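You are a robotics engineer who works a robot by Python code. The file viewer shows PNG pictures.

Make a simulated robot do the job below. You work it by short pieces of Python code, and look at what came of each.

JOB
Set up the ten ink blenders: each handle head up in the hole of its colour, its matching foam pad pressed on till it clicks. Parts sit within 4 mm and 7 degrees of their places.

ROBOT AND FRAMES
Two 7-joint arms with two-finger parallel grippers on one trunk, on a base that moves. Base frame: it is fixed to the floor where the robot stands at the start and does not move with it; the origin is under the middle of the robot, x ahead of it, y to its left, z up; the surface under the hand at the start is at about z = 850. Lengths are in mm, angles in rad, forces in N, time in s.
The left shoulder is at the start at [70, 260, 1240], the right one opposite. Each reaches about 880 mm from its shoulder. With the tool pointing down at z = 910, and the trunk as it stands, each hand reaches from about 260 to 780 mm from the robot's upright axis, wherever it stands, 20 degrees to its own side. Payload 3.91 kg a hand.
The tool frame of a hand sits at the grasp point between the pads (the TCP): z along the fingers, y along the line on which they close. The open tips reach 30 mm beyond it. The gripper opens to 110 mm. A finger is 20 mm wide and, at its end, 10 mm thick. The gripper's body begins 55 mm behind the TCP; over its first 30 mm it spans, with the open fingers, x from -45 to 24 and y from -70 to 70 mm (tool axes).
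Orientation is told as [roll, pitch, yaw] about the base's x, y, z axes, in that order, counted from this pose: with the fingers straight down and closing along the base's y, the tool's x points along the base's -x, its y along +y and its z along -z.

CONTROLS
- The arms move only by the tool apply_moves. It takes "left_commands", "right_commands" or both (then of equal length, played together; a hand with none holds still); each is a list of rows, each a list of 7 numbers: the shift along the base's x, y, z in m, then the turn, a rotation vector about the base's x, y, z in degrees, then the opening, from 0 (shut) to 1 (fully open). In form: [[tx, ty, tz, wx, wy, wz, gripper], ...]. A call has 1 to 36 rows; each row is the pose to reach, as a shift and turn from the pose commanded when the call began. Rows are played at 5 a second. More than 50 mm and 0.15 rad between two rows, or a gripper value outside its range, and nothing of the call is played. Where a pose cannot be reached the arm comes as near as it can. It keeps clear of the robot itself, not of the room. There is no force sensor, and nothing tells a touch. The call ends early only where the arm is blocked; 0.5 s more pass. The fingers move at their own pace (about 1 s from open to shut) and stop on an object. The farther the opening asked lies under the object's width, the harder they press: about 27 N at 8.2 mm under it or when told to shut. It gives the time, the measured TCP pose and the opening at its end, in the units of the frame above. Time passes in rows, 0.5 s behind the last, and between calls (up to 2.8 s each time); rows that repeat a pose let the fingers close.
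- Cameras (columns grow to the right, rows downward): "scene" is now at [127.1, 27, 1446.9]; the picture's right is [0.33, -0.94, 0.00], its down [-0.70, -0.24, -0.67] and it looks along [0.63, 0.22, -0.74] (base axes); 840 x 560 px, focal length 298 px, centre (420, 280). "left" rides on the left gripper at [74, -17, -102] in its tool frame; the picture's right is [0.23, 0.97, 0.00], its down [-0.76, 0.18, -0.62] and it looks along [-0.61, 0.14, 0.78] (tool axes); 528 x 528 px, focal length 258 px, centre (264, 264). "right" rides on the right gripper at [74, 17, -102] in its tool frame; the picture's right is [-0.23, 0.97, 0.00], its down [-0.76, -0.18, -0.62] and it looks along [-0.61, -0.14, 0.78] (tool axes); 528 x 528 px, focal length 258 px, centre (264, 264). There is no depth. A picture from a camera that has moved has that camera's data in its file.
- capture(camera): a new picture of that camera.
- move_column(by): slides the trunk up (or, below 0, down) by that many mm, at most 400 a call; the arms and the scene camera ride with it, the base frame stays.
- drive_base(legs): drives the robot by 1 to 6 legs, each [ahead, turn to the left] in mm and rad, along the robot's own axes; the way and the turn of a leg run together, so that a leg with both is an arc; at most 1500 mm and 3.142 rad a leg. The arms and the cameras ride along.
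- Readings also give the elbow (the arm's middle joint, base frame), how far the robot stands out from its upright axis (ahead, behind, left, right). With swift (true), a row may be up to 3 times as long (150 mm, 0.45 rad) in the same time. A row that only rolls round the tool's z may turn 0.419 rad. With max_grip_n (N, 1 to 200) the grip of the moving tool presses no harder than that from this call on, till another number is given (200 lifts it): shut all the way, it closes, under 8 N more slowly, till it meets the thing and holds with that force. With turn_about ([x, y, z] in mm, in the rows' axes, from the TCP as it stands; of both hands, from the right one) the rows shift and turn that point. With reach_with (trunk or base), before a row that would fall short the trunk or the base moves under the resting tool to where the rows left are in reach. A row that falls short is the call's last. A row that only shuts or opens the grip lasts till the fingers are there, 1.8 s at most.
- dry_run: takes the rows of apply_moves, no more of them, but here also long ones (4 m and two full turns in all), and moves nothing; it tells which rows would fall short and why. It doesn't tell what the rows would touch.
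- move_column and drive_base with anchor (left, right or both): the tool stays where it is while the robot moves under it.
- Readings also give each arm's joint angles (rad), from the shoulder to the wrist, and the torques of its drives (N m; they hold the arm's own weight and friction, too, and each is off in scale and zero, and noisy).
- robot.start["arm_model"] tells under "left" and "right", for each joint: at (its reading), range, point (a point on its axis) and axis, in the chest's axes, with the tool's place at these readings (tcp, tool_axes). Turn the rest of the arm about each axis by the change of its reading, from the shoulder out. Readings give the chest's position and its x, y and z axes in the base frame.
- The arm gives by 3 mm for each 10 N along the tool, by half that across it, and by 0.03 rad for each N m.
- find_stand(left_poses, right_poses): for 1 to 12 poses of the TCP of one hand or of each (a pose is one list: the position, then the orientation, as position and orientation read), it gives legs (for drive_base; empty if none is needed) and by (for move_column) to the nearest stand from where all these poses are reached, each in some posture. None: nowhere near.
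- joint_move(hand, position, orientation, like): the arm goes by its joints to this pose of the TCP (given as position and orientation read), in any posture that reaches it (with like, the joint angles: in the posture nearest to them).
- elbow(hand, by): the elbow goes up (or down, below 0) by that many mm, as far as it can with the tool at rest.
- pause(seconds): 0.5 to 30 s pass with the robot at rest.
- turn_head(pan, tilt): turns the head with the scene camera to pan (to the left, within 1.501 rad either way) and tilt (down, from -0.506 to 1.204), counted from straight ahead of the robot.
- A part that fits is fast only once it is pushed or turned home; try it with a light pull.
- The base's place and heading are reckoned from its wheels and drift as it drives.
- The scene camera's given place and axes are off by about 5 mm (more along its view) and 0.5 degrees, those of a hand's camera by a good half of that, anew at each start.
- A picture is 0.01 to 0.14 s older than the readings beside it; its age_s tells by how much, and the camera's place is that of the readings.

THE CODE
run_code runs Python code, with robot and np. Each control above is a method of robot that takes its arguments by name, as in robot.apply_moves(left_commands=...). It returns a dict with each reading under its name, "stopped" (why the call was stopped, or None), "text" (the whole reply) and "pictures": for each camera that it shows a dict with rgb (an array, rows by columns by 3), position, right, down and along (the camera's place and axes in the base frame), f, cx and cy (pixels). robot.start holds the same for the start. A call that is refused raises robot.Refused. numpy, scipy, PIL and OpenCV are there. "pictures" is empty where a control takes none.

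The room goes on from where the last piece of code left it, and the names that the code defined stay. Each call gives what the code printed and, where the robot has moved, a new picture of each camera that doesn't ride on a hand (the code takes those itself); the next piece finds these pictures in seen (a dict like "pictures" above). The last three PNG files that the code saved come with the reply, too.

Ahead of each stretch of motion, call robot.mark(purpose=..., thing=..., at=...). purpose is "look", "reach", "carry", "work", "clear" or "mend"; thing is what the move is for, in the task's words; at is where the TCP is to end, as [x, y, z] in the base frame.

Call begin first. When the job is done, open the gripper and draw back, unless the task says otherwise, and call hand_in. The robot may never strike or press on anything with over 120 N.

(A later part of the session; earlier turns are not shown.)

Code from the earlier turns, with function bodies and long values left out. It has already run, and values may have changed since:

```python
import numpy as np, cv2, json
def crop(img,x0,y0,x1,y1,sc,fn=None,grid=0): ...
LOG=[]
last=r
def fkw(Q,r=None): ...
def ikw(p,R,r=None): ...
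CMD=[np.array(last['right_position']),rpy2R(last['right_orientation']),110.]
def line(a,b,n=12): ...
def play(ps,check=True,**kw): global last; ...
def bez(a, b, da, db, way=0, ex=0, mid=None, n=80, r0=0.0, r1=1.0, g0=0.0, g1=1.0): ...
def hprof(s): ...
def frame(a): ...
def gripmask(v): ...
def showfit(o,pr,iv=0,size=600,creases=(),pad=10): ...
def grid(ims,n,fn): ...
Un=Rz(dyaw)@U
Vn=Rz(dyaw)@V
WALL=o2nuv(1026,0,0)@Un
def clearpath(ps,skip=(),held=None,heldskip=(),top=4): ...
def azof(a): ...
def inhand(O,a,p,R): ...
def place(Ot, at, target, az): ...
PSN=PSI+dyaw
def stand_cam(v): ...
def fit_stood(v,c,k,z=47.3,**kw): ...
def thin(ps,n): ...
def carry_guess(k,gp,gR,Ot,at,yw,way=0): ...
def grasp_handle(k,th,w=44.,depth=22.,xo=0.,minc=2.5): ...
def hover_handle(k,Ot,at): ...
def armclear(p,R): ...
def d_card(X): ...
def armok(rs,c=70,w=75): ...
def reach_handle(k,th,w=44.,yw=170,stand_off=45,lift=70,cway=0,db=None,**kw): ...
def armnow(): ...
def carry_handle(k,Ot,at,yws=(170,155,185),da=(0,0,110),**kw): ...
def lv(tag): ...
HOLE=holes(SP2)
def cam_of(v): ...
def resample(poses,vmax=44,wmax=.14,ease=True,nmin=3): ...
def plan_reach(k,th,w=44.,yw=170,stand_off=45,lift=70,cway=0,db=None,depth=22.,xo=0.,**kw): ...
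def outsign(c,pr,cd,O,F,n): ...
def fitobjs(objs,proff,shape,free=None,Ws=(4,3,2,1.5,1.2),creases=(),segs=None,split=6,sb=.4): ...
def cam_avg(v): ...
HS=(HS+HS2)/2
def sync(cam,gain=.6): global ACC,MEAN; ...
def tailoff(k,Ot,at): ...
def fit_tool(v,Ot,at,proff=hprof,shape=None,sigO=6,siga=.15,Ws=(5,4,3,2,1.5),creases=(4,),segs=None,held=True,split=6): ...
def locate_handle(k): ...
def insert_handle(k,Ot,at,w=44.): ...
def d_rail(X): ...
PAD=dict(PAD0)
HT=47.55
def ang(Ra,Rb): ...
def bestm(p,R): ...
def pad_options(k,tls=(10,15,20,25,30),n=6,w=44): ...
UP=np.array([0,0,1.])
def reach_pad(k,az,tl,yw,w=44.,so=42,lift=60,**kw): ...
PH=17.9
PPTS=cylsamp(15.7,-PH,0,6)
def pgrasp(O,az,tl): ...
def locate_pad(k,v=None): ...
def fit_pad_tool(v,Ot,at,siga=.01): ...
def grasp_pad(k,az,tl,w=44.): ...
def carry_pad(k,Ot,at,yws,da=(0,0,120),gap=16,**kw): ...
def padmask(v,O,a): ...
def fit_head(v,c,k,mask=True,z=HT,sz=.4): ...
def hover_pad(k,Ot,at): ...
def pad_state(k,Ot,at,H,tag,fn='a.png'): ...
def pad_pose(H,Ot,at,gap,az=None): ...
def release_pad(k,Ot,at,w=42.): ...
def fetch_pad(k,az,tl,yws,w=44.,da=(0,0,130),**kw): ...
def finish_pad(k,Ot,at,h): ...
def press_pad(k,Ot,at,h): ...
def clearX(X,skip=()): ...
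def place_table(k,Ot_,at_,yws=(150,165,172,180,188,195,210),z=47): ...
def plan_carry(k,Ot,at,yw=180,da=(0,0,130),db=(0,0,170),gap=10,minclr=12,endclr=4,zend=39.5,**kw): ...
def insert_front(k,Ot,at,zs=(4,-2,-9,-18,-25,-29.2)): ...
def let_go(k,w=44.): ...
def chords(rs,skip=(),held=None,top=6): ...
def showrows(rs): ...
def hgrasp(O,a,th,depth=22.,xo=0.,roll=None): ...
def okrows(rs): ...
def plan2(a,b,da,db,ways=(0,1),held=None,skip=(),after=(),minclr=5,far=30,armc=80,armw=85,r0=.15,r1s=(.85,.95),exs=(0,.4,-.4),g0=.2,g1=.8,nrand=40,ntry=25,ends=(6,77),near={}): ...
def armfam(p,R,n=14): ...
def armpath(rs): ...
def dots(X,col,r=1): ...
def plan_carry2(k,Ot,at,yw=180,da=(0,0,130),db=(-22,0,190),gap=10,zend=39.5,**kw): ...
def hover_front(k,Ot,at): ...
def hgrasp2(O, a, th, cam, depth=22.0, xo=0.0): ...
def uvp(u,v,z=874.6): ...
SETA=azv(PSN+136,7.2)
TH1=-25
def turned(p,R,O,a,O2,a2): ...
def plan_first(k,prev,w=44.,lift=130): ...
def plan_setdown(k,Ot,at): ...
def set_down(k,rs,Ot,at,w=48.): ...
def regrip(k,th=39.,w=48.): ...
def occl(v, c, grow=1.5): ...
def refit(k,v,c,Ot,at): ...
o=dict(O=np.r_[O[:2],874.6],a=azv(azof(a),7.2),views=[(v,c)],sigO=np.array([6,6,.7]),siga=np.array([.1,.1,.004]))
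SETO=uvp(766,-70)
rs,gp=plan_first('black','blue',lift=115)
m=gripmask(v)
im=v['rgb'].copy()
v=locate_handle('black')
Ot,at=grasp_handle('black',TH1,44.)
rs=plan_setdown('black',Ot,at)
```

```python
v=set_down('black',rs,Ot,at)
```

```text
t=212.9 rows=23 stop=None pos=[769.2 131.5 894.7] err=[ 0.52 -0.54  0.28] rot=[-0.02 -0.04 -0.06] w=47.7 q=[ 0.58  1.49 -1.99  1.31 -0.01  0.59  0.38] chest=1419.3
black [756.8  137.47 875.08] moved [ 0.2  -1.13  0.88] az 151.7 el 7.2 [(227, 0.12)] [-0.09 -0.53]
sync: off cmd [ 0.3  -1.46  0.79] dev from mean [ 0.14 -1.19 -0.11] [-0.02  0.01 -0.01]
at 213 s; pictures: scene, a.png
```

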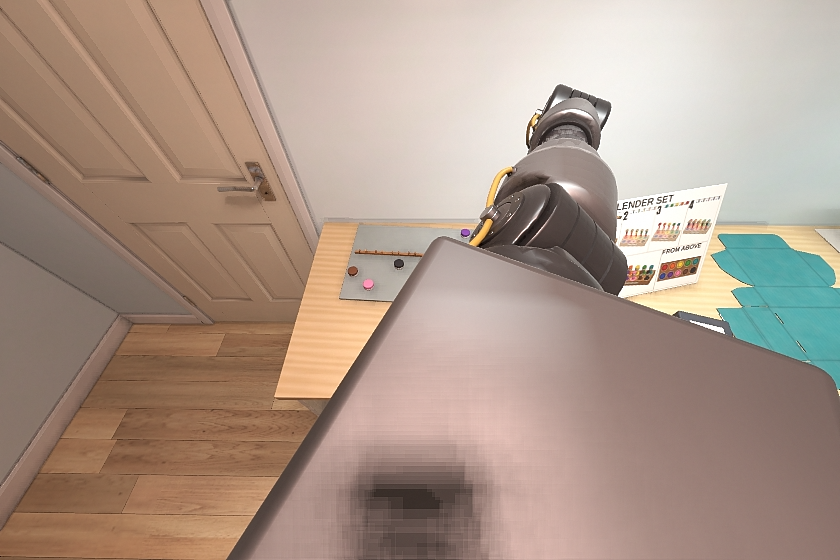

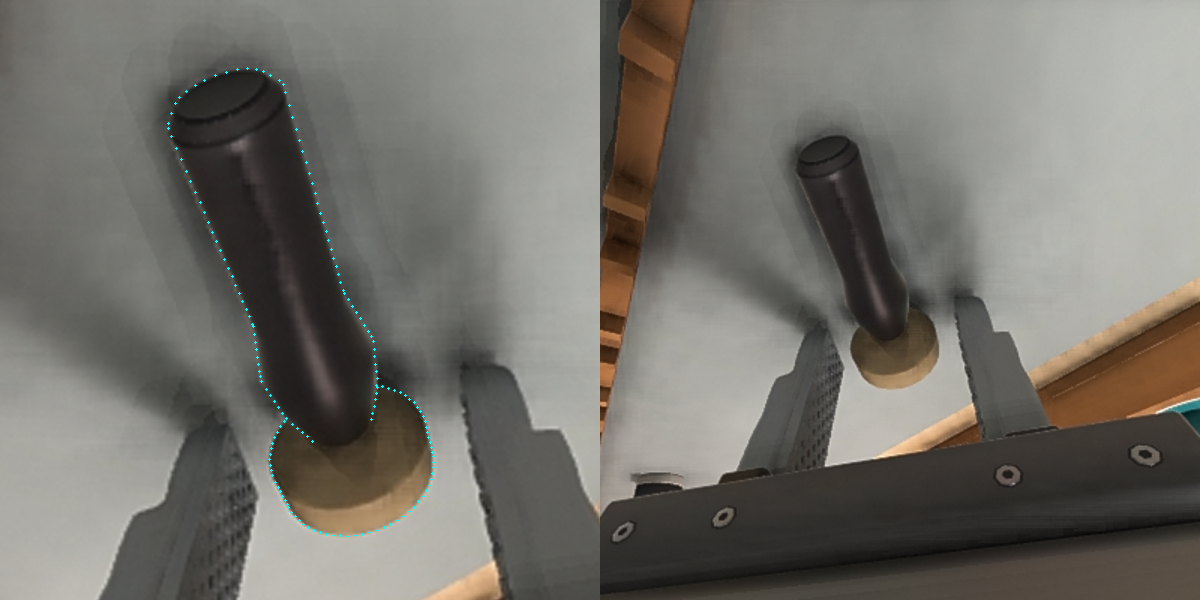

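```python
Ot,at=regrip('black',40.)
rs,end=plan_carry2('black',Ot,at,180,da=(0,0,170),db=(-20,0,185),ways=(0,),far=35,armc=100,minclr=18)
```

```text
10 [('f-mat', 4.9, 29), ('f-Hblack', 7.6, 0), ('b-Pgreen', 20.3, 29), ('b-Hgreen', 22.7, 29), ('b-stand', 24.4, 29), ('b-Pyellow', 39.9, 29)]
t=216.0 rows=11 stop=None pos=[748.9 144.9 891.6] err=[0.53 2.89 0.24] rot=[ 0.18 -0.22  0.1 ] w=30.6 q=[ 0.77  1.2  -1.9   1.73 -1.17 -0.88  1.07] chest=1417.0
in tool: O [-2.78 -0.2  20.25] a [-0.6793, -0.0167, -0.7336] angle 42.8 [(232, 0.13)] [-0.01 -0.29]
planned [-3.12 -0.   18.62] [-0.68  0.   -0.73]
end clearance [('f-Hbrown', 9.0, 4), ('f-Pteal', 14.4, 4), ('f-Pgreen', 15.4, 4), ('b-Pteal', 17.2, 4)]
plan2: dry runs 1 rows 16 way 0 ex 0 r1 0.85 mid None arm [ 244  273 1030] [('held-Pteal', 29.4, 18), ('b-Pgreen', 31.7, 0), ('held-Hbrown', 32.4, 22), ('held-Hteal', 38.0, 21), ('held-stand', 41.2, 22), ('b-Hgreen', 42.2, 0)]
chords [('held-mat', 7.1, 0), ('f-mat', 12.2, 0), ('held-stand', 18.6, 44), ('b-Pgreen', 19.9, 0), ('b-Hgreen', 24.3, 0), ('held-rail', 24.8, 0), ('held-Pteal', 27.8, 37), ('b-stand', 29.1, 0), ('held-Hbrown', 32.1, 41), ('f-Hbrown', 35.0, 44), ('held-Hteal', 35.0, 40), ('b-Pyellow', 39.6, 0)]
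   [747. 141. 913.] -28 40 tail [822. 100. 886.]
   [739. 137. 956.] -28 38 tail [813.  97. 926.]
   [724. 131. 991.] -29 31 tail [797.  95. 952.]
   [ 710.  124. 1016.] -32 25 tail [778.  93. 967.]
   [ 695.  117. 1036.] -37 18 tail [758.  90. 978.]
   [ 680.  110. 1051.] -50 12 tail [737.  87. 985.]
   [ 665.  102. 1063.] -82 8 tail [715.  84. 991.]
   [ 651.   95. 1073.] -126 9 tail [691.  80. 994.]
   [ 636.   88. 1079.] -149 14 tail [667.  76. 996.]
   [ 621.   80. 1083.] -158 21 tail [642.  72. 996.]
   [ 606.   73. 1083.] -162 27 tail [616.  66. 994.]
   [ 591.   65. 1078.] -164 34 tail [591.  60. 988.]
   [ 577.   57. 1062.] -164 41 tail [565.  52. 973.]
   [ 567.   50. 1023.] -164 43 tail [551.  46. 935.]
   [567.  48. 997.] -164 43 tail [552.  44. 908.]
   [568.  48. 988.] -164 43 tail [552.  44. 900.]
at 216 s; pictures: scene, a.png
```

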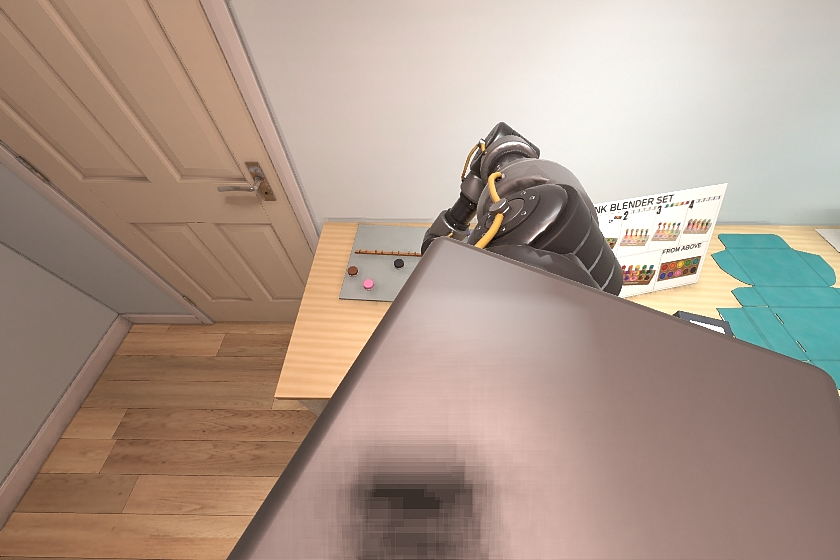

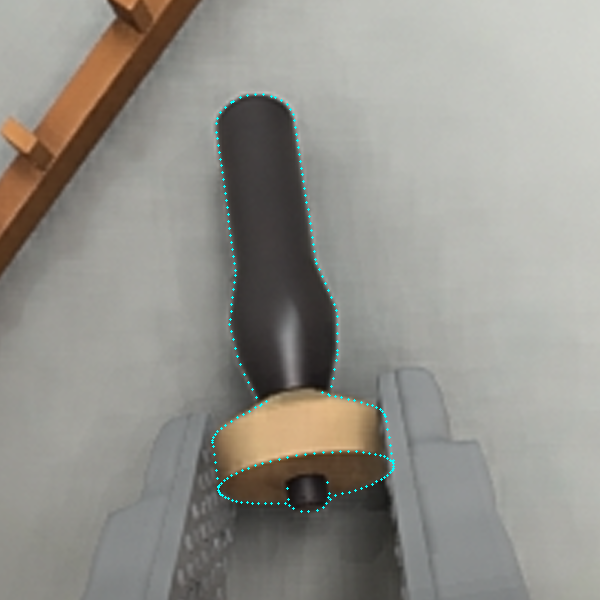

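```python
robot.mark(purpose='carry',thing='black handle',at=end.tolist());play(rs)
v,c=hover_front('black',Ot,at);O2,a2=refit('black',v,c,Ot,at)
```

```text
t=219.6 rows=16 stop=None pos=[569.1  48.9 987.8] err=[ 1.36  0.63 -0.18] rot=[-0.1 -0.2 -0.1] w=30.6 q=[ 0.93  1.68 -2.15  1.95 -0.67  0.4  -0.44] chest=1417.2
rings [-0.35 -0.97  0.01] [-0.03  0.06 -0.04] 74 0.19
sync: off cmd [ 1.75  0.24 -0.18] dev from mean [ 1.61 -0.42 -0.22] [-0.08 -0.12 -0.08]
tail [1.92 0.14 9.79] tilt [-0.12  0.08]
refit [-2.57 -0.18 20.18] [-0.6725, -0.0148, -0.7399] [(144, 0.21)] tail [1.41 0.11 9.7 ] was [1.92 0.14 9.79]
at 220 s; pictures: scene, a.png
```

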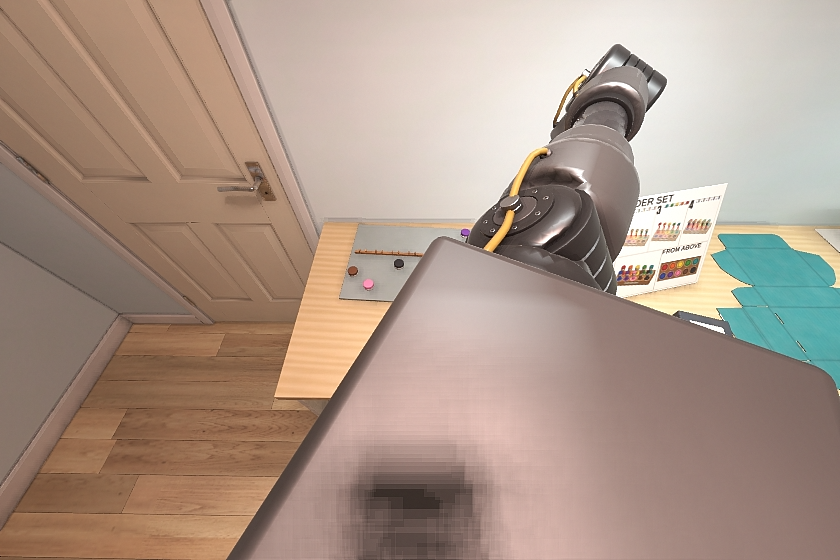

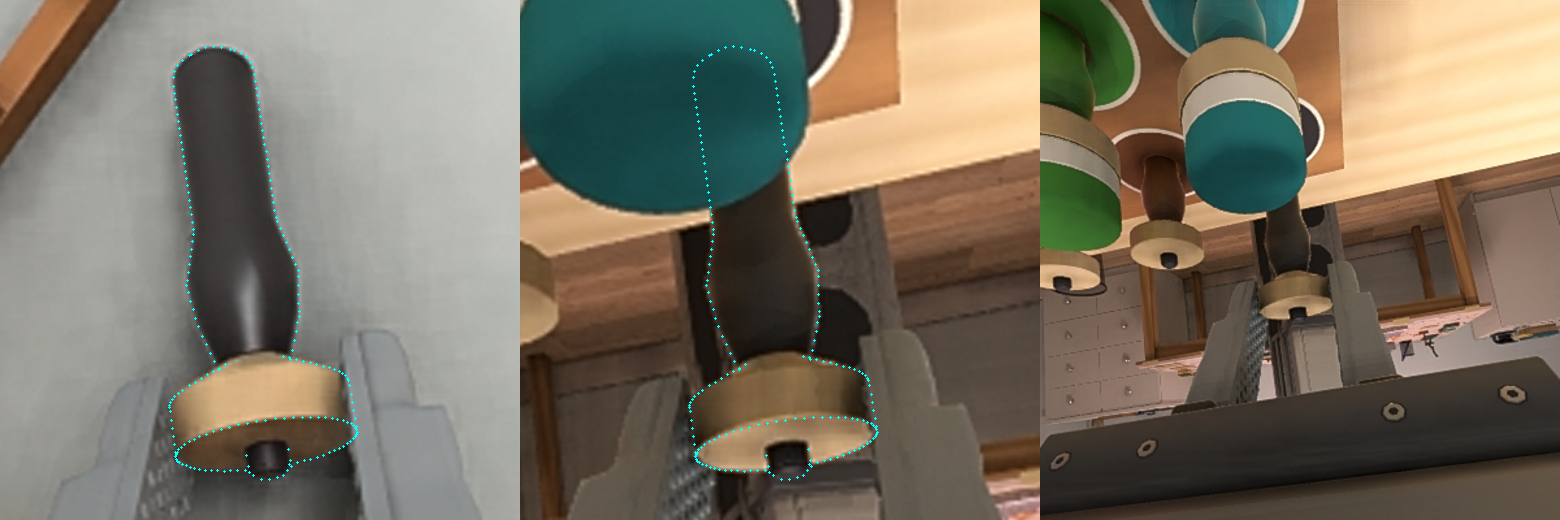

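```python
Ot=(Ot+O2)/2;at=(at+a2)/np.linalg.norm(at+a2)
v,c,o=insert_front('black',Ot,at)
ims=[np.array(crop((np.clip(v['rgb']/255.,0,1)**.7*255).astype(np.uint8),230,180,330,270,7)) for v in (lv('hover black'),lv('in black'))];grid(ims,2,'b.png')
```

```text
[('f-Pteal', 8.1, 5), ('b-Pteal', 17.9, 5), ('b-Pgreen', 18.8, 5), ('f-Hteal', 20.0, 5)]
t=221.3 rows=6 stop=None pos=[566.   48.8 948.7] err=[-1.58  0.56 -0.2 ] rot=[-0.36  0.11  0.01] w=30.6 q=[ 0.87  1.56 -2.22  1.86 -0.51  0.41 -0.42] chest=1417.9
rings [-0.96 -0.51 -0.26] [-0.03  0.01 -0.02] 85 0.09
in tool: O [-0.15 -0.09 13.89] a [-0.666, 0.0207, -0.7456] angle 41.77 [(46, 0.89)] [ 0.1  -0.11]
tcp-cmd [-0.94  0.94  1.29] head by hand [-1.    0.89 47.47] by picture [ 4.93  2.51 50.38] torques [3.77, 10.37, 1.32, 0.32, 0.16, -0.24, 0.01]
at 221 s; pictures: scene, a.png, b.png
```

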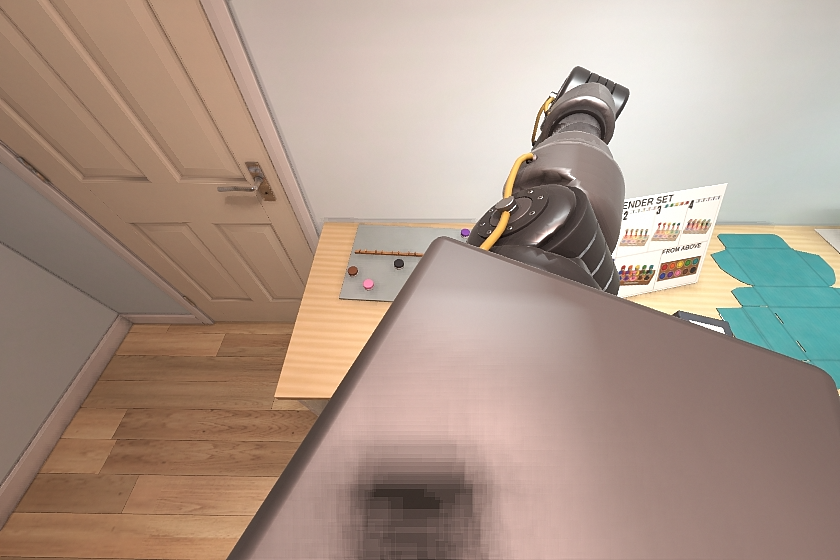

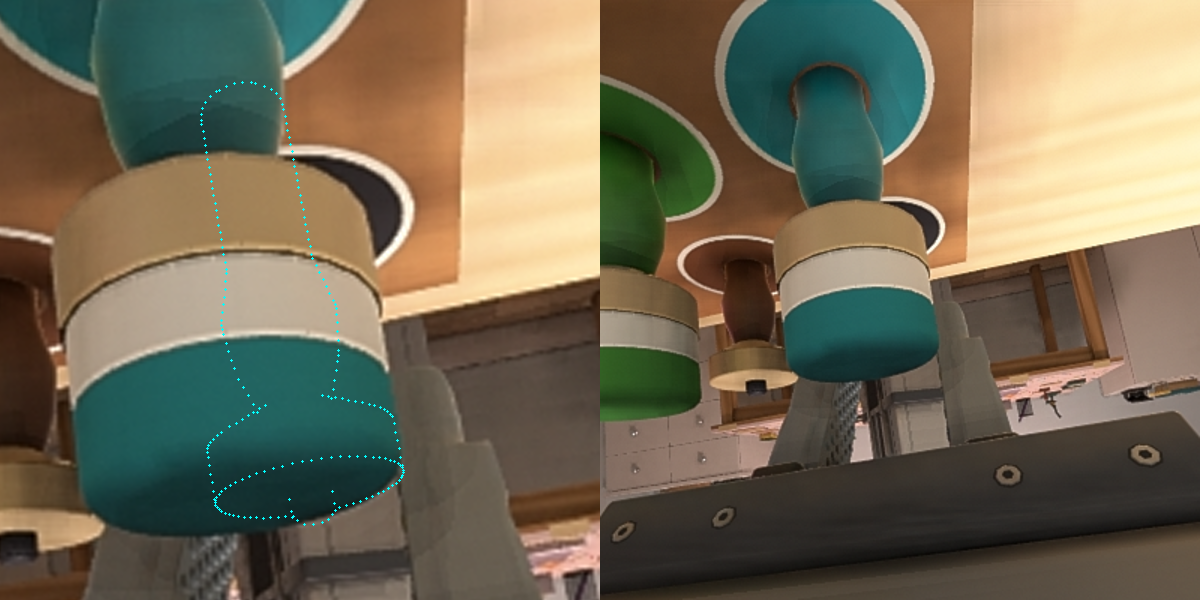

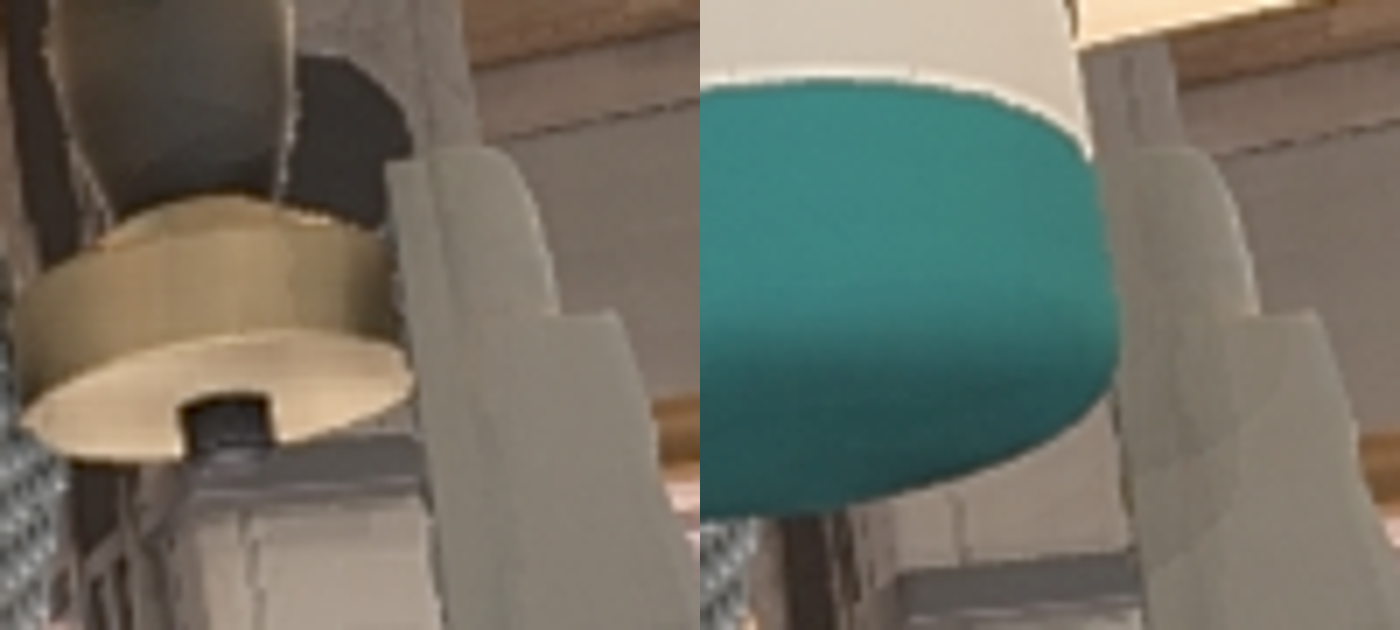

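```python
let_go('black')
for k in ('blue','purple','pink','brown','black'):
    for tl in (22,26,30):
        gp,gR=pgrasp(PAD[k],0,tl);Ot,at=inhand(PAD[k],UP,gp,gR);s=[]
        for yw in (140,155,170,185,200,215):
            hp,hR=place(Ot,at,HOLE[k]+[0,0,HT+PH],PSN+yw);cl=clearpath([(hp,hR,42)],('H'+k,'P'+k),top=1)[0]
            s.append(f'{yw}: {bestm(hp,hR)[0]:.2f}/{bestm(hp+[0,0,30],hR)[0]:.2f} {cl[1]}')
        print(k,tl,' | '.join(s))
```

```text
t=221.9 rows=1 stop=None pos=[566.5  50.7 948.8] err=[-1.08  2.46 -0.1 ] rot=[-0.04 -0.09 -0.11] w=43.7 q=[ 0.87  1.56 -2.22  1.87 -0.5   0.4  -0.42] chest=1417.8
rings [-0.88  0.07 -0.22] [ 0.04 -0.03 -0.15] 96 0.14
sync: off cmd [-1.32  1.73 -0.03] dev from mean [-0.31  1.3  -0.14] [ 0.02 -0.02 -0.01]
blue 22 140: 0.26/0.00 16.0 | 155: 0.31/0.08 11.2 | 170: 0.35/0.26 10.3 | 185: 0.37/0.19 12.8 | 200: 0.39/0.28 14.1 | 215: 0.40/0.16 16.1
blue 26 140: 0.30/0.00 17.0 | 155: 0.35/0.27 12.7 | 170: 0.38/0.31 10.6 | 185: 0.42/0.34 12.4 | 200: 0.44/0.31 14.2 | 215: 0.41/0.37 16.1
blue 30 140: 0.34/0.25 15.3 | 155: 0.39/0.30 12.9 | 170: 0.44/0.35 10.7 | 185: 0.47/0.40 12.5 | 200: 0.50/0.42 14.9 | 215: 0.38/0.33 17.2
purple 22 140: 0.15/0.00 16.0 | 155: 0.27/0.00 11.2 | 170: 0.29/0.00 10.3 | 185: 0.31/0.00 11.1 | 200: 0.32/0.23 10.4 | 215: 0.32/0.00 14.0
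purple 26 140: 0.27/0.00 17.0 | 155: 0.31/0.22 12.7 | 170: 0.34/0.26 10.6 | 185: 0.36/0.09 10.9 | 200: 0.36/0.29 11.5 | 215: 0.36/0.22 15.8
purple 30 140: 0.23/0.09 15.3 | 155: 0.36/0.28 12.9 | 170: 0.39/0.31 10.7 | 185: 0.41/0.34 10.9 | 200: 0.42/0.34 11.6 | 215: 0.30/0.34 15.8
pink 22 140: 0.24/0.10 16.0 | 155: 0.00/0.19 11.2 | 170: 0.23/0.00 10.3 | 185: 0.28/0.00 11.1 | 200: 0.28/0.00 10.4 | 215: 0.26/0.00 14.0
pink 26 140: 0.00/0.00 17.0 | 155: 0.30/0.00 12.7 | 170: 0.30/0.00 10.6 | 185: 0.33/0.20 10.9 | 200: 0.33/0.00 11.5 | 215: 0.30/0.23 15.8
pink 30 140: 0.33/0.25 15.3 | 155: 0.21/0.28 12.9 | 170: 0.28/0.29 10.7 | 185: 0.39/0.30 10.9 | 200: 0.38/0.30 11.6 | 215: 0.36/0.09 15.8
brown 22 140: 0.28/0.00 16.0 | 155: 0.21/0.00 11.2 | 170: 0.29/0.00 10.3 | 185: 0.29/0.00 11.1 | 200: 0.21/0.00 10.4 | 215: 0.00/0.00 14.0
brown 26 140: 0.32/0.25 17.0 | 155: 0.34/0.26 12.7 | 170: 0.34/0.26 10.6 | 185: 0.33/0.25 10.9 | 200: 0.31/0.00 11.5 | 215: 0.29/0.00 15.8
brown 30 140: 0.37/0.30 15.3 | 155: 0.39/0.31 12.9 | 170: 0.39/0.31 10.7 | 185: 0.25/0.31 10.9 | 200: 0.37/0.19 11.6 | 215: 0.34/0.00 15.8
black 22 140: 0.31/0.28 16.2 | 155: 0.35/0.28 14.5 | 170: 0.34/0.27 13.4 | 185: 0.32/0.25 11.1 | 200: 0.30/0.00 10.4 | 215: 0.26/0.00 14.0
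black 26 140: 0.40/0.33 17.0 | 155: 0.40/0.33 14.8 | 170: 0.39/0.31 13.2 | 185: 0.37/0.30 10.9 | 200: 0.34/0.26 11.5 | 215: 0.01/0.00 15.8
black 30 140: 0.45/0.38 15.3 | 155: 0.45/0.38 15.7 | 170: 0.44/0.37 13.4 | 185: 0.42/0.34 10.9 | 200: 0.38/0.31 11.6 | 215: 0.20/0.26 15.8
at 222 s; pictures: scene, b.png
```

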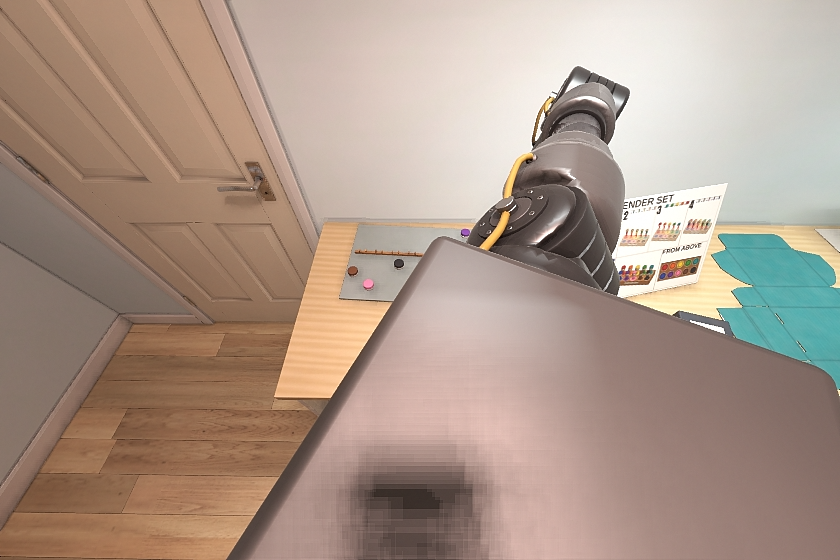

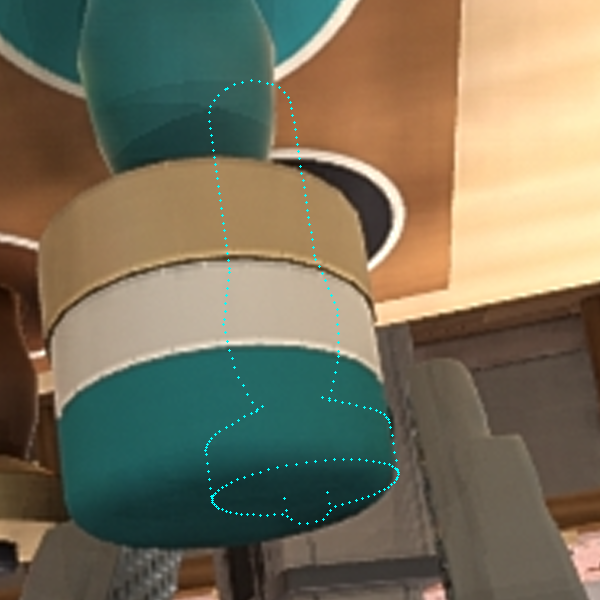

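```python
k='purple'
for tl in (25,28):
  for az in (30,45,60,70,80,90,100):
    gp,gR=pgrasp(PAD[k],az,tl);m,q=bestm(gp,gR)
    print(tl,az,round(m,2),q,clearpath([(gp,gR,44),(gp-42*gR[:,2],gR,44)],('P'+k,),top=4),armpath([(gp,gR,0),(gp-42*gR[:,2],gR,0)]))
```

```text
25 30 0.92 [-0.23  1.33 -0.59  1.13 -0.35 -0.13  2.08] [('f-mat', 3.8, 0), ('b-wall', 34.7, 0), ('f-wall', 40.1, 0), ('b-rail', 70.9, 0)] [(188, 146, 1064), (180, 163, 1102)]
25 45 1.04 [-0.07  1.37 -0.93  1.08 -0.16  0.06  1.96] [('f-mat', 3.8, 0), ('b-wall', 18.5, 0), ('f-wall', 33.5, 0), ('b-rail', 68.3, 0)] [(171, 137, 1064), (155, 153, 1102)]
25 60 0.95 [ 0.16  1.38 -1.32  0.99  0.01  0.25  1.84] [('f-mat', 3.8, 0), ('b-wall', 5.2, 0), ('f-wall', 28.8, 0), ('f-rail', 65.7, 0)] [(154, 123, 1064), (138, 136, 1102)]
25 70 0.86 [ 0.1   1.35 -1.21  0.9  -0.02  0.39  1.64] [('b-wall', -1.7, 0), ('f-mat', 3.8, 0), ('f-wall', 26.8, 0), ('f-rail', 64.0, 0)] [(148, 111, 1064), (132, 122, 1102)]
25 80 0.75 [ 0.15  1.31 -1.26  0.78 -0.02  0.54  1.48] [('b-wall', -6.7, 0), ('f-mat', 3.8, 0), ('f-wall', 24.4, 0), ('f-rail', 63.3, 0)] [(149, 98, 1064), (130, 106, 1102)]
25 90 0.6 [ 0.24  1.26 -1.39  0.63  0.01  0.71  1.36] [('b-wall', -9.7, 0), ('f-mat', 3.8, 0), ('f-wall', 22.5, 0), ('f-rail', 63.9, 0)] [(159, 83, 1064), (143, 88, 1102)]
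25 100 0.37 [ 0.32  1.17 -1.47  0.4  -0.01  0.92  1.2 ] [('b-wall', -10.5, 0), ('f-mat', 3.8, 0), ('f-wall', 21.8, 0), ('f-rail', 65.6, 0)] [(181, 68, 1064), (145, 70, 1102)]
28 30 0.88 [-0.25  1.34 -0.64  1.17 -0.24 -0.17  2.12] [('f-mat', 3.8, 0), ('b-wall', 39.6, 0), ('f-wall', 40.3, 0), ('b-rail', 65.2, 0)] [(186, 156, 1059), (179, 175, 1096)]
28 45 1.0 [-0.08  1.38 -1.    1.11 -0.05  0.02  2.  ] [('f-mat', 3.8, 0), ('b-wall', 22.9, 0), ('f-wall', 33.7, 0), ('b-rail', 63.6, 0)] [(166, 146, 1059), (150, 164, 1096)]
28 60 0.97 [-0.1   1.36 -0.98  1.    0.    0.23  1.76] [('f-mat', 3.8, 0), ('b-wall', 8.8, 0), ('f-wall', 29.0, 0), ('b-rail', 64.1, 0)] [(146, 131, 1059), (129, 145, 1096)]
28 70 0.87 [-0.06  1.33 -1.01  0.9   0.01  0.39  1.6 ] [('b-wall', 1.3, 0), ('f-mat', 3.8, 0), ('f-wall', 26.9, 0), ('f-rail', 63.4, 0)] [(139, 117, 1059), (121, 129, 1096)]
28 80 0.74 [ 0.02  1.3  -1.09  0.78 -0.    0.55  1.44] [('b-wall', -4.5, 0), ('f-mat', 3.8, 0), ('f-wall', 24.9, 0), ('f-rail', 62.9, 0)] [(146, 102, 1059), (119, 111, 1096)]
28 90 0.57 [ 0.15  1.24 -1.24  0.6   0.02  0.74  1.32] [('b-wall', -8.3, 0), ('f-mat', 3.8, 0), ('f-wall', 22.9, 0), ('f-rail', 63.6, 0)] [(151, 86, 1059), (124, 91, 1096)]
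28 100 0.21 [ 0.28  1.1  -1.38  0.25 -0.01  1.03  1.16] [('b-wall', -10.0, 0), ('f-mat', 3.8, 0), ('f-wall', 22.0, 0), ('f-rail', 65.4, 0)] [(186, 69, 1059), (137, 71, 1096)]
at 222 s; pictures: none, as the robot has not moved
```

```python
def plan_pad(k,az,tl,yw,prev,w=44.,so=42,lift=110,far=25,db=None,**kw):
    gp,gR=pgrasp(PAD[k],az,tl);Ot,at=inhand(PAD[k],UP,gp,gR);pre=(gp-so*gR[:,2],gR,w)
    print('at pad',clearpath([(gp,gR,w),pre],('P'+k,),top=4),round(bestm(gp,gR)[0],2))
    hp,hR=place(Ot,at,HOLE[k]+[0,0,HT+PH+16],PSN+yw)
    aft=bez((gp,gR,0),(hp,hR,0),np.array([0,0,150]),np.array([0,0,100]),r0=.12,r1=.9)[16::16]+[(hp-[0,0,23],hR,0)]
    near={'f-'+x+kk:(5 if kk==prev else 9) for x in 'HP' for kk in HOLE if HOLE[kk]@Un<560}
    rs=plan2(tuple(CMD),pre,-40*CMD[1][:,2]+[0,0,lift],-35*gR[:,2]+[0,0,30] if db is None else np.array(db),after=[(gp,gR,w)]+aft,minclr=18,far=far,near=near,armc=100,r1s=(.85,.92),**kw)
    print(chords(rs,top=10));showrows(rs);return rs,gp
def go_pad(k,rs,gp):
    robot.mark(purpose='reach',thing=k+' foam pad',at=gp.tolist());play(rs)
    O0=PAD[k].copy();c=locate_pad(k);sync(c)
    if np.linalg.norm(PAD[k]-O0)>4.5: raise RuntimeError('pad fit moved')
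def carry_pad2(k,Ot,at,yw,da=(0,0,150),db=(-8,0,100),gap=16,far=25,**kw):
    held=PPTS@frame(at).T+Ot;hp,hR=place(Ot,at,HOLE[k]+[0,0,HT+PH+gap],PSN+yw)
    cl=clearpath(line((hp,hR,42),(hp-[0,0,gap],hR,42),3),('H'+k,));print('end',cl)
    if cl[0][1]<6: raise RuntimeError('tight')
    rs=plan2(tuple(CMD),(hp,hR,0.),np.array(da),np.array(db),held=held,after=[(hp-[0,0,gap+8],hR,0)],r0=.12,r1s=(.85,.9),minclr=20,far=far,ends=(8,76),armc=100,near={'held-H'+k:10,'f-H'+k:10,'held-rail':12,'f-rail':12},**kw)
    print('chords',chords(rs,held=held,top=10));showrows(rs)
    robot.mark(purpose='carry',thing=k+' foam pad',at=(hp-[0,0,gap]).tolist());play(rs)
rs,gp=plan_pad('purple',40,27,161,'black')
```

```text
at pad [('f-mat', 3.8, 0), ('b-wall', 26.7, 0), ('f-wall', 35.7, 0), ('b-rail', 65.9, 0)] 0.96
plan2: dry runs 1 rows 23 way 0 ex 0 r1 0.92 mid None arm [ 137  165 1098] [('f-Hblack', 12.7, 0), ('f-Hbrown', 15.2, 0), ('f-Pteal', 21.4, 3), ('f-Pgreen', 22.0, 3), ('f-Hteal', 34.2, 0), ('f-Hgreen', 35.4, 0)]
[('f-Hblack', 4.1, 0), ('f-Hbrown', 7.9, 0), ('f-Pgreen', 17.2, 0), ('f-Pteal', 17.2, 0), ('b-Pteal', 24.8, 0), ('b-Pgreen', 25.7, 0), ('f-Hteal', 27.5, 0), ('f-Hgreen', 27.8, 0), ('f-Ppurple', 28.7, 68), ('f-stand', 36.7, 0)]
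   [573.  52. 970.] -164 43 44
   [599.  62. 999.] -166 42 44
   [ 620.   70. 1010.] -172 42 44
   [ 639.   77. 1015.] -179 42 44
   [ 657.   85. 1018.] 174 41 44
   [ 674.   92. 1020.] 167 41 44
   [ 691.   99. 1020.] 160 40 44
   [ 708.  105. 1019.] 153 39 44
   [ 724.  112. 1018.] 146 38 44
   [ 740.  119. 1016.] 139 37 44
   [ 756.  125. 1013.] 131 36 44
   [ 771.  132. 1010.] 124 35 44
   [ 787.  138. 1006.] 116 34 44
   [ 802.  145. 1001.] 108 33 44
   [817. 151. 997.] 100 32 44
   [832. 158. 991.] 91 31 44
   [847. 164. 985.] 82 30 44
   [862. 171. 978.] 73 29 44
   [877. 177. 970.] 64 28 44
   [891. 183. 962.] 54 28 44
   [905. 190. 951.] 44 27 44
   [916. 195. 937.] 40 27 44
   [919. 197. 929.] 40 27 44
at 222 s; pictures: scene
```

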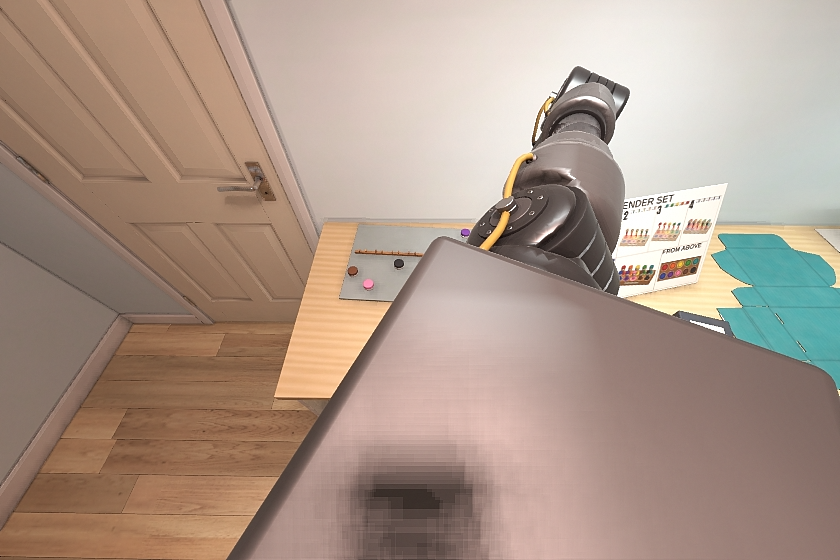

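```python
cw=[c for c in chords(rs,top=80) if 'card' in c[0] or 'wall' in c[0]];print(cw)
assert min(c[1] for c in cw)>35
go_pad('purple',rs,gp)
```

```text
[('b-wall', 44.1, 68), ('f-wall', 53.0, 68), ('b-card', 84.7, 34)]
t=227.0 rows=23 stop=None pos=[918.4 196.4 929.9] err=[-0.79 -0.81  0.41] rot=[-0.16  0.03 -0.12] w=43.7 q=[ 2.57  2.2  -2.57  1.25 -0.79 -0.39  1.32] chest=1418.3
purple [942.91 216.3  875.76] moved [1.16 0.16 0.46] [(142, 0.1)] [0.39 0.1 ]
sync: off cmd [ 0.5  -0.52  1.3 ] dev from mean [0.27 0.23 1.07] [-0.12  0.07 -0.12]
at 227 s; pictures: scene, a.png
```

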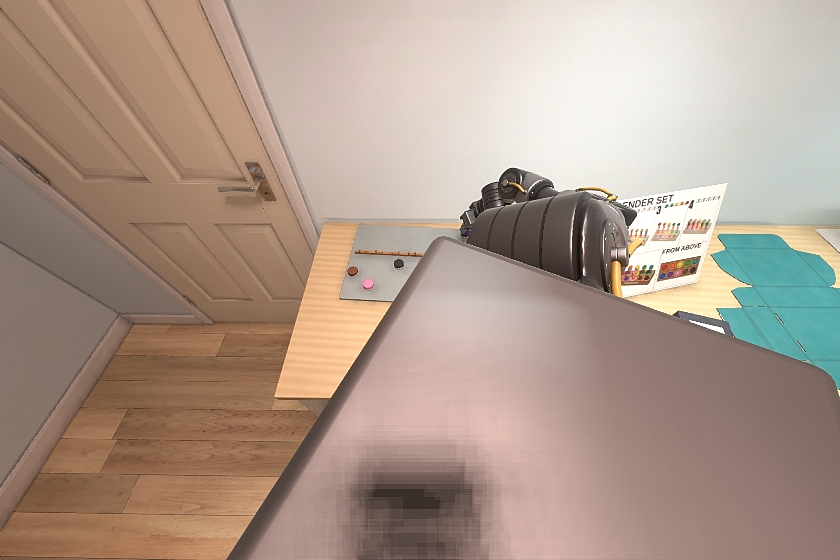

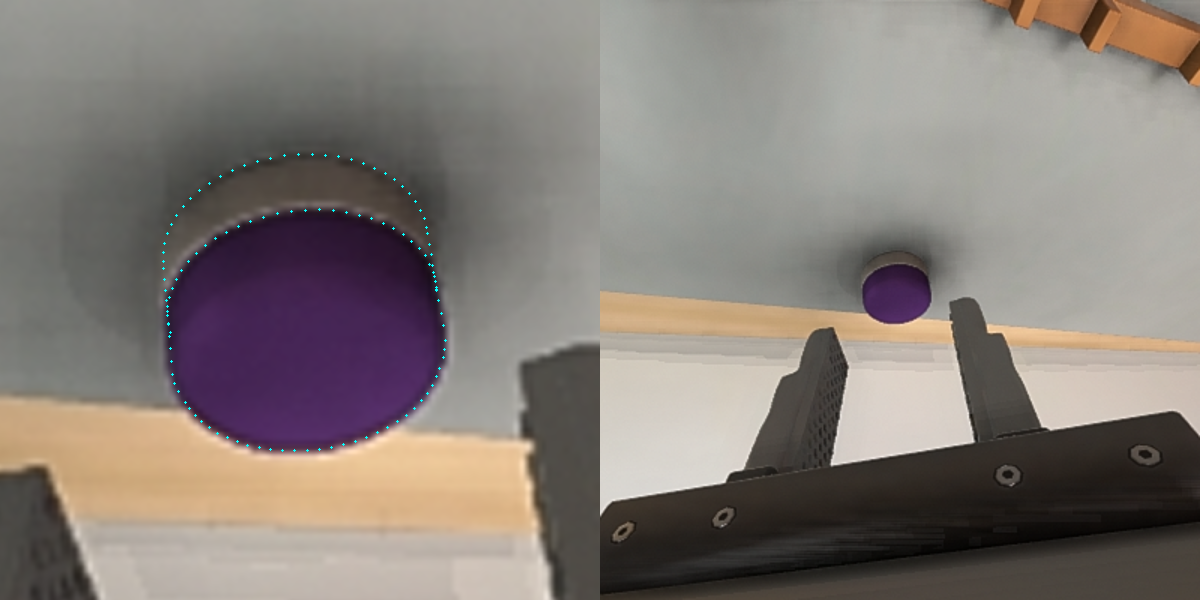

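```python
print(armnow()); e=np.array(last['right_elbow']) if 'right_elbow' in last else None; print(e,[k for k in last if 'elbow' in k])
q=np.array(last['right_joint angles']);x=fkw(q[None])[2][0]
for i in range(len(x)): print(i,round(x[i]@Un),round(x[i]@Vn),round(x[i][2]),int(d_card(x[i][None])[0]))
gp,gR=pgrasp(PAD['purple'],40,27)
Q,m=ikw(gp,gR);kk=(m>-.02)&(Q[:,2]<0);Q=Q[kk];m=m[kk];pts=fkw(Q)[2]
for i in np.argsort(Q[:,0])[::max(1,len(Q)//22)]:
    x=pts[i];X=np.array([x[5]+(x[4]-x[5])*t for t in (0,.5,1)]+[x[4]+(x[3]-x[4])*t for t in (.2,.4,.6,.8,1)]);d=d_card(X)
    print(Q[i],round(m[i],2),'card',int(d.min()),d.argmin(),'elbow',round(x[3]@Un),round(x[3]@Vn),round(x[3][2]))
sc=[v for v in LOG if v['cam']=='scene'];print([v['tag'] for v in sc])
crop(seen['scene']['rgb'],440,130,760,330,4,'a.png')
```

```text
arm now: card 172.0 wall 165.0
None
[ 660.9  -41.2 1231.6] ['left_elbow', 'right_elbow']
0 319 32 1418 680
1 384 1 1418 617
2 451 -72 1363 506
3 629 -219 1229 242
4 837 -136 1160 183
5 861 -94 1099 222
6 883 -84 1050 234
[-0.46  1.16 -0.03  1.09 -0.48 -0.13  1.6 ] 0.69 card 191 4 elbow 678 -186 1268
[-0.46  1.17 -0.06  1.09 -0.46 -0.12  1.63] 0.69 card 192 4 elbow 681 -185 1272
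[-0.46  1.18 -0.08  1.09 -0.45 -0.12  1.64] 0.69 card 192 4 elbow 682 -185 1273
[-0.45  1.2  -0.13  1.1  -0.42 -0.1   1.68] 0.7 card 194 4 elbow 686 -183 1279
[-0.44  1.22 -0.19  1.1  -0.39 -0.09  1.72] 0.71 card 196 4 elbow 689 -180 1284
[-0.43  1.24 -0.24  1.11 -0.36 -0.08  1.75] 0.72 card 198 4 elbow 693 -178 1288
[-0.43  1.24 -0.25  1.11 -0.36 -0.08  1.76] 0.72 card 198 4 elbow 693 -178 1289
[-0.41  1.27 -0.32  1.11 -0.33 -0.07  1.8 ] 0.74 card 200 4 elbow 697 -175 1294
[-0.38  1.29 -0.39  1.11 -0.3  -0.06  1.84] 0.77 card 202 3 elbow 700 -172 1298
[-0.35  1.31 -0.47  1.12 -0.27 -0.05  1.88] 0.8 card 203 3 elbow 704 -168 1303
[-0.31  1.32 -0.56  1.12 -0.23 -0.04  1.92] 0.84 card 205 3 elbow 707 -164 1307
[-0.29  1.33 -0.6   1.12 -0.22 -0.04  1.94] 0.86 card 205 3 elbow 709 -163 1309
[-0.26  1.34 -0.66  1.12 -0.2  -0.04  1.96] 0.9 card 206 3 elbow 711 -160 1311
[-0.19  1.36 -0.77  1.12 -0.17 -0.03  2.  ] 0.96 card 207 3 elbow 714 -156 1315
[-0.11  1.37 -0.89  1.12 -0.14 -0.03  2.04] 0.96 card 209 3 elbow 717 -152 1319
[-0.02  1.39 -1.03  1.13 -0.1  -0.02  2.08] 0.92 card 210 3 elbow 721 -147 1322
[ 0.09  1.4  -1.19  1.13 -0.07 -0.02  2.12] 0.88 card 211 3 elbow 724 -142 1325
[ 0.21  1.4  -1.35  1.13 -0.04 -0.02  2.16] 0.84 card 212 3 elbow 727 -136 1328
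[ 0.34  1.4  -1.53  1.13 -0.   -0.02  2.2 ] 0.8 card 214 3 elbow 729 -131 1331
[ 0.47  1.4  -1.7   1.13  0.03 -0.02  2.24] 0.76 card 215 3 elbow 732 -125 1333
[ 0.59  1.4  -1.88  1.13  0.06 -0.02  2.28] 0.69 card 215 2 elbow 735 -119 1335
[ 0.71  1.39 -2.04  1.13  0.1  -0.02  2.32] 0.53 card 215 2 elbow 737 -113 1337
[ 0.81  1.38 -2.18  1.13  0.13 -0.03  2.36] 0.38 card 215 2 elbow 739 -107 1338
[ 0.89  1.37 -2.31  1.12  0.16 -0.03  2.4 ] 0.25 card 215 2 elbow 741 -101 1340
[ 0.96  1.35 -2.43  1.12  0.19 -0.03  2.44] 0.13 card 215 2 elbow 743 -95 1341
[ 1.01  1.34 -2.52  1.12  0.22 -0.04  2.47] 0.05 card 215 2 elbow 745 -89 1341
[ 1.02  1.33 -2.54  1.12  0.23 -0.04  2.48] 0.03 card 215 2 elbow 745 -88 1341
[ 2.81  2.29 -2.56  1.01 -0.79 -0.44  1.02] 0.01 card 176 3 elbow 628 -175 1186
[ 2.82  2.3  -2.54  1.01 -0.79 -0.46  1.  ] 0.03 card 175 3 elbow 627 -173 1184
[ 2.84  2.32 -2.5   1.01 -0.81 -0.48  0.96] 0.06 card 175 3 elbow 624 -170 1179
[ 2.84  2.32 -2.5   1.01 -0.81 -0.48  0.96] 0.07 card 175 3 elbow 624 -170 1178
[ 2.85  2.34 -2.46  1.   -0.82 -0.51  0.92] 0.1 card 175 3 elbow 621 -167 1173
[ 2.86  2.34 -2.45  1.   -0.82 -0.52  0.9 ] 0.11 card 175 3 elbow 620 -165 1171
[ 2.87  2.35 -2.42  1.   -0.83 -0.54  0.88] 0.1 card 175 3 elbow 618 -163 1168
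[ 2.88  2.37 -2.39  1.   -0.83 -0.56  0.85] 0.08 card 175 3 elbow 616 -160 1164
[ 2.89  2.37 -2.39  1.   -0.84 -0.57  0.84] 0.08 card 175 3 elbow 616 -159 1164
[ 2.9   2.39 -2.35  1.   -0.84 -0.6   0.8 ] 0.06 card 175 3 elbow 613 -155 1159
[ 2.91  2.39 -2.34  1.   -0.84 -0.6   0.79] 0.06 card 175 3 elbow 613 -154 1158
[ 2.92  2.41 -2.32  0.99 -0.85 -0.62  0.76] 0.05 card 176 3 elbow 611 -151 1154
[ 2.93  2.42 -2.29  0.99 -0.85 -0.64  0.73] 0.04 card 176 2 elbow 609 -149 1152
[ 2.94  2.42 -2.28  0.99 -0.85 -0.65  0.72] 0.03 card 176 2 elbow 609 -147 1150
[ 2.95  2.44 -2.25  0.99 -0.85 -0.68  0.68] 0.01 card 175 2 elbow 606 -143 1146
[ 2.95  2.44 -2.24  0.99 -0.85 -0.68  0.68] 0.01 card 175 2 elbow 606 -142 1146
['start', 'up', 'drv']
at 227 s; pictures: a.png
```

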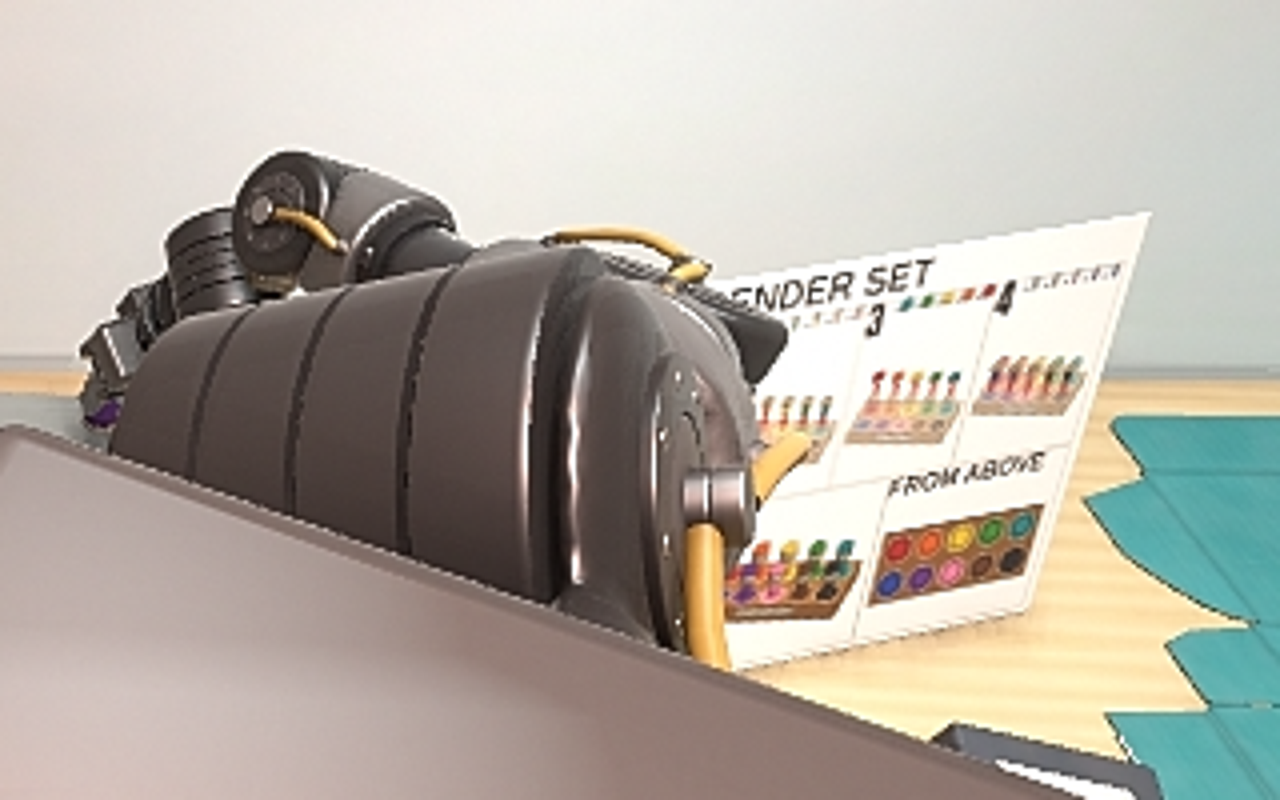

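```python
k='purple';gp,gR=pgrasp(PAD[k],40,27);Ot,at=inhand(PAD[k],UP,gp,gR)
hp,hR=place(Ot,at,HOLE[k]+[0,0,HT+PH+16],PSN+161)
ln=line(tuple(CMD),(gp,gR,44),20);g=[ln[i] for i in (5,12,18,20)]
for ex in (0,.4,-.4):
    rs=resample(bez((gp,gR,0),(hp,hR,0),np.array([-40,-10,150]),np.array([-8,0,100]),0,ex,r0=.12,r1=.9))
    print(ex,len(rs),okrows(g+rs+[(hp-[0,0,z],hR,0) for z in (12,24)]))
print(okrows(g+[(gp-[0,0,8],gR,0)]))
ap=[]
for p,R,w in rs[::2]:
    Q,m=ikw(p,R);Q=Q[(m>-.02)&(Q[:,2]<0)];pts=fkw(Q)[2]
    X=np.concatenate([pts[:,5]+(pts[:,4]-pts[:,5])*t for t in (0,.5,1)]+[pts[:,4]+(pts[:,3]-pts[:,4])*t for t in (.2,.4,.7,1)]);ap.append((int(d_card(X).min()),int((WALL-X@Un).min()),int(X[:,2].min())))
print(ap)
```

```text
0 21 ok
0.4 21 ok
-0.4 21 ok
ok
[(171, 154, 1082), (172, 207, 1120), (209, 256, 1171), (235, 268, 1194), (250, 269, 1204), (261, 266, 1209), (268, 268, 1210), (266, 278, 1207), (251, 268, 1200), (385, 265, 1185), (274, 320, 1157)]
at 227 s; pictures: scene
```

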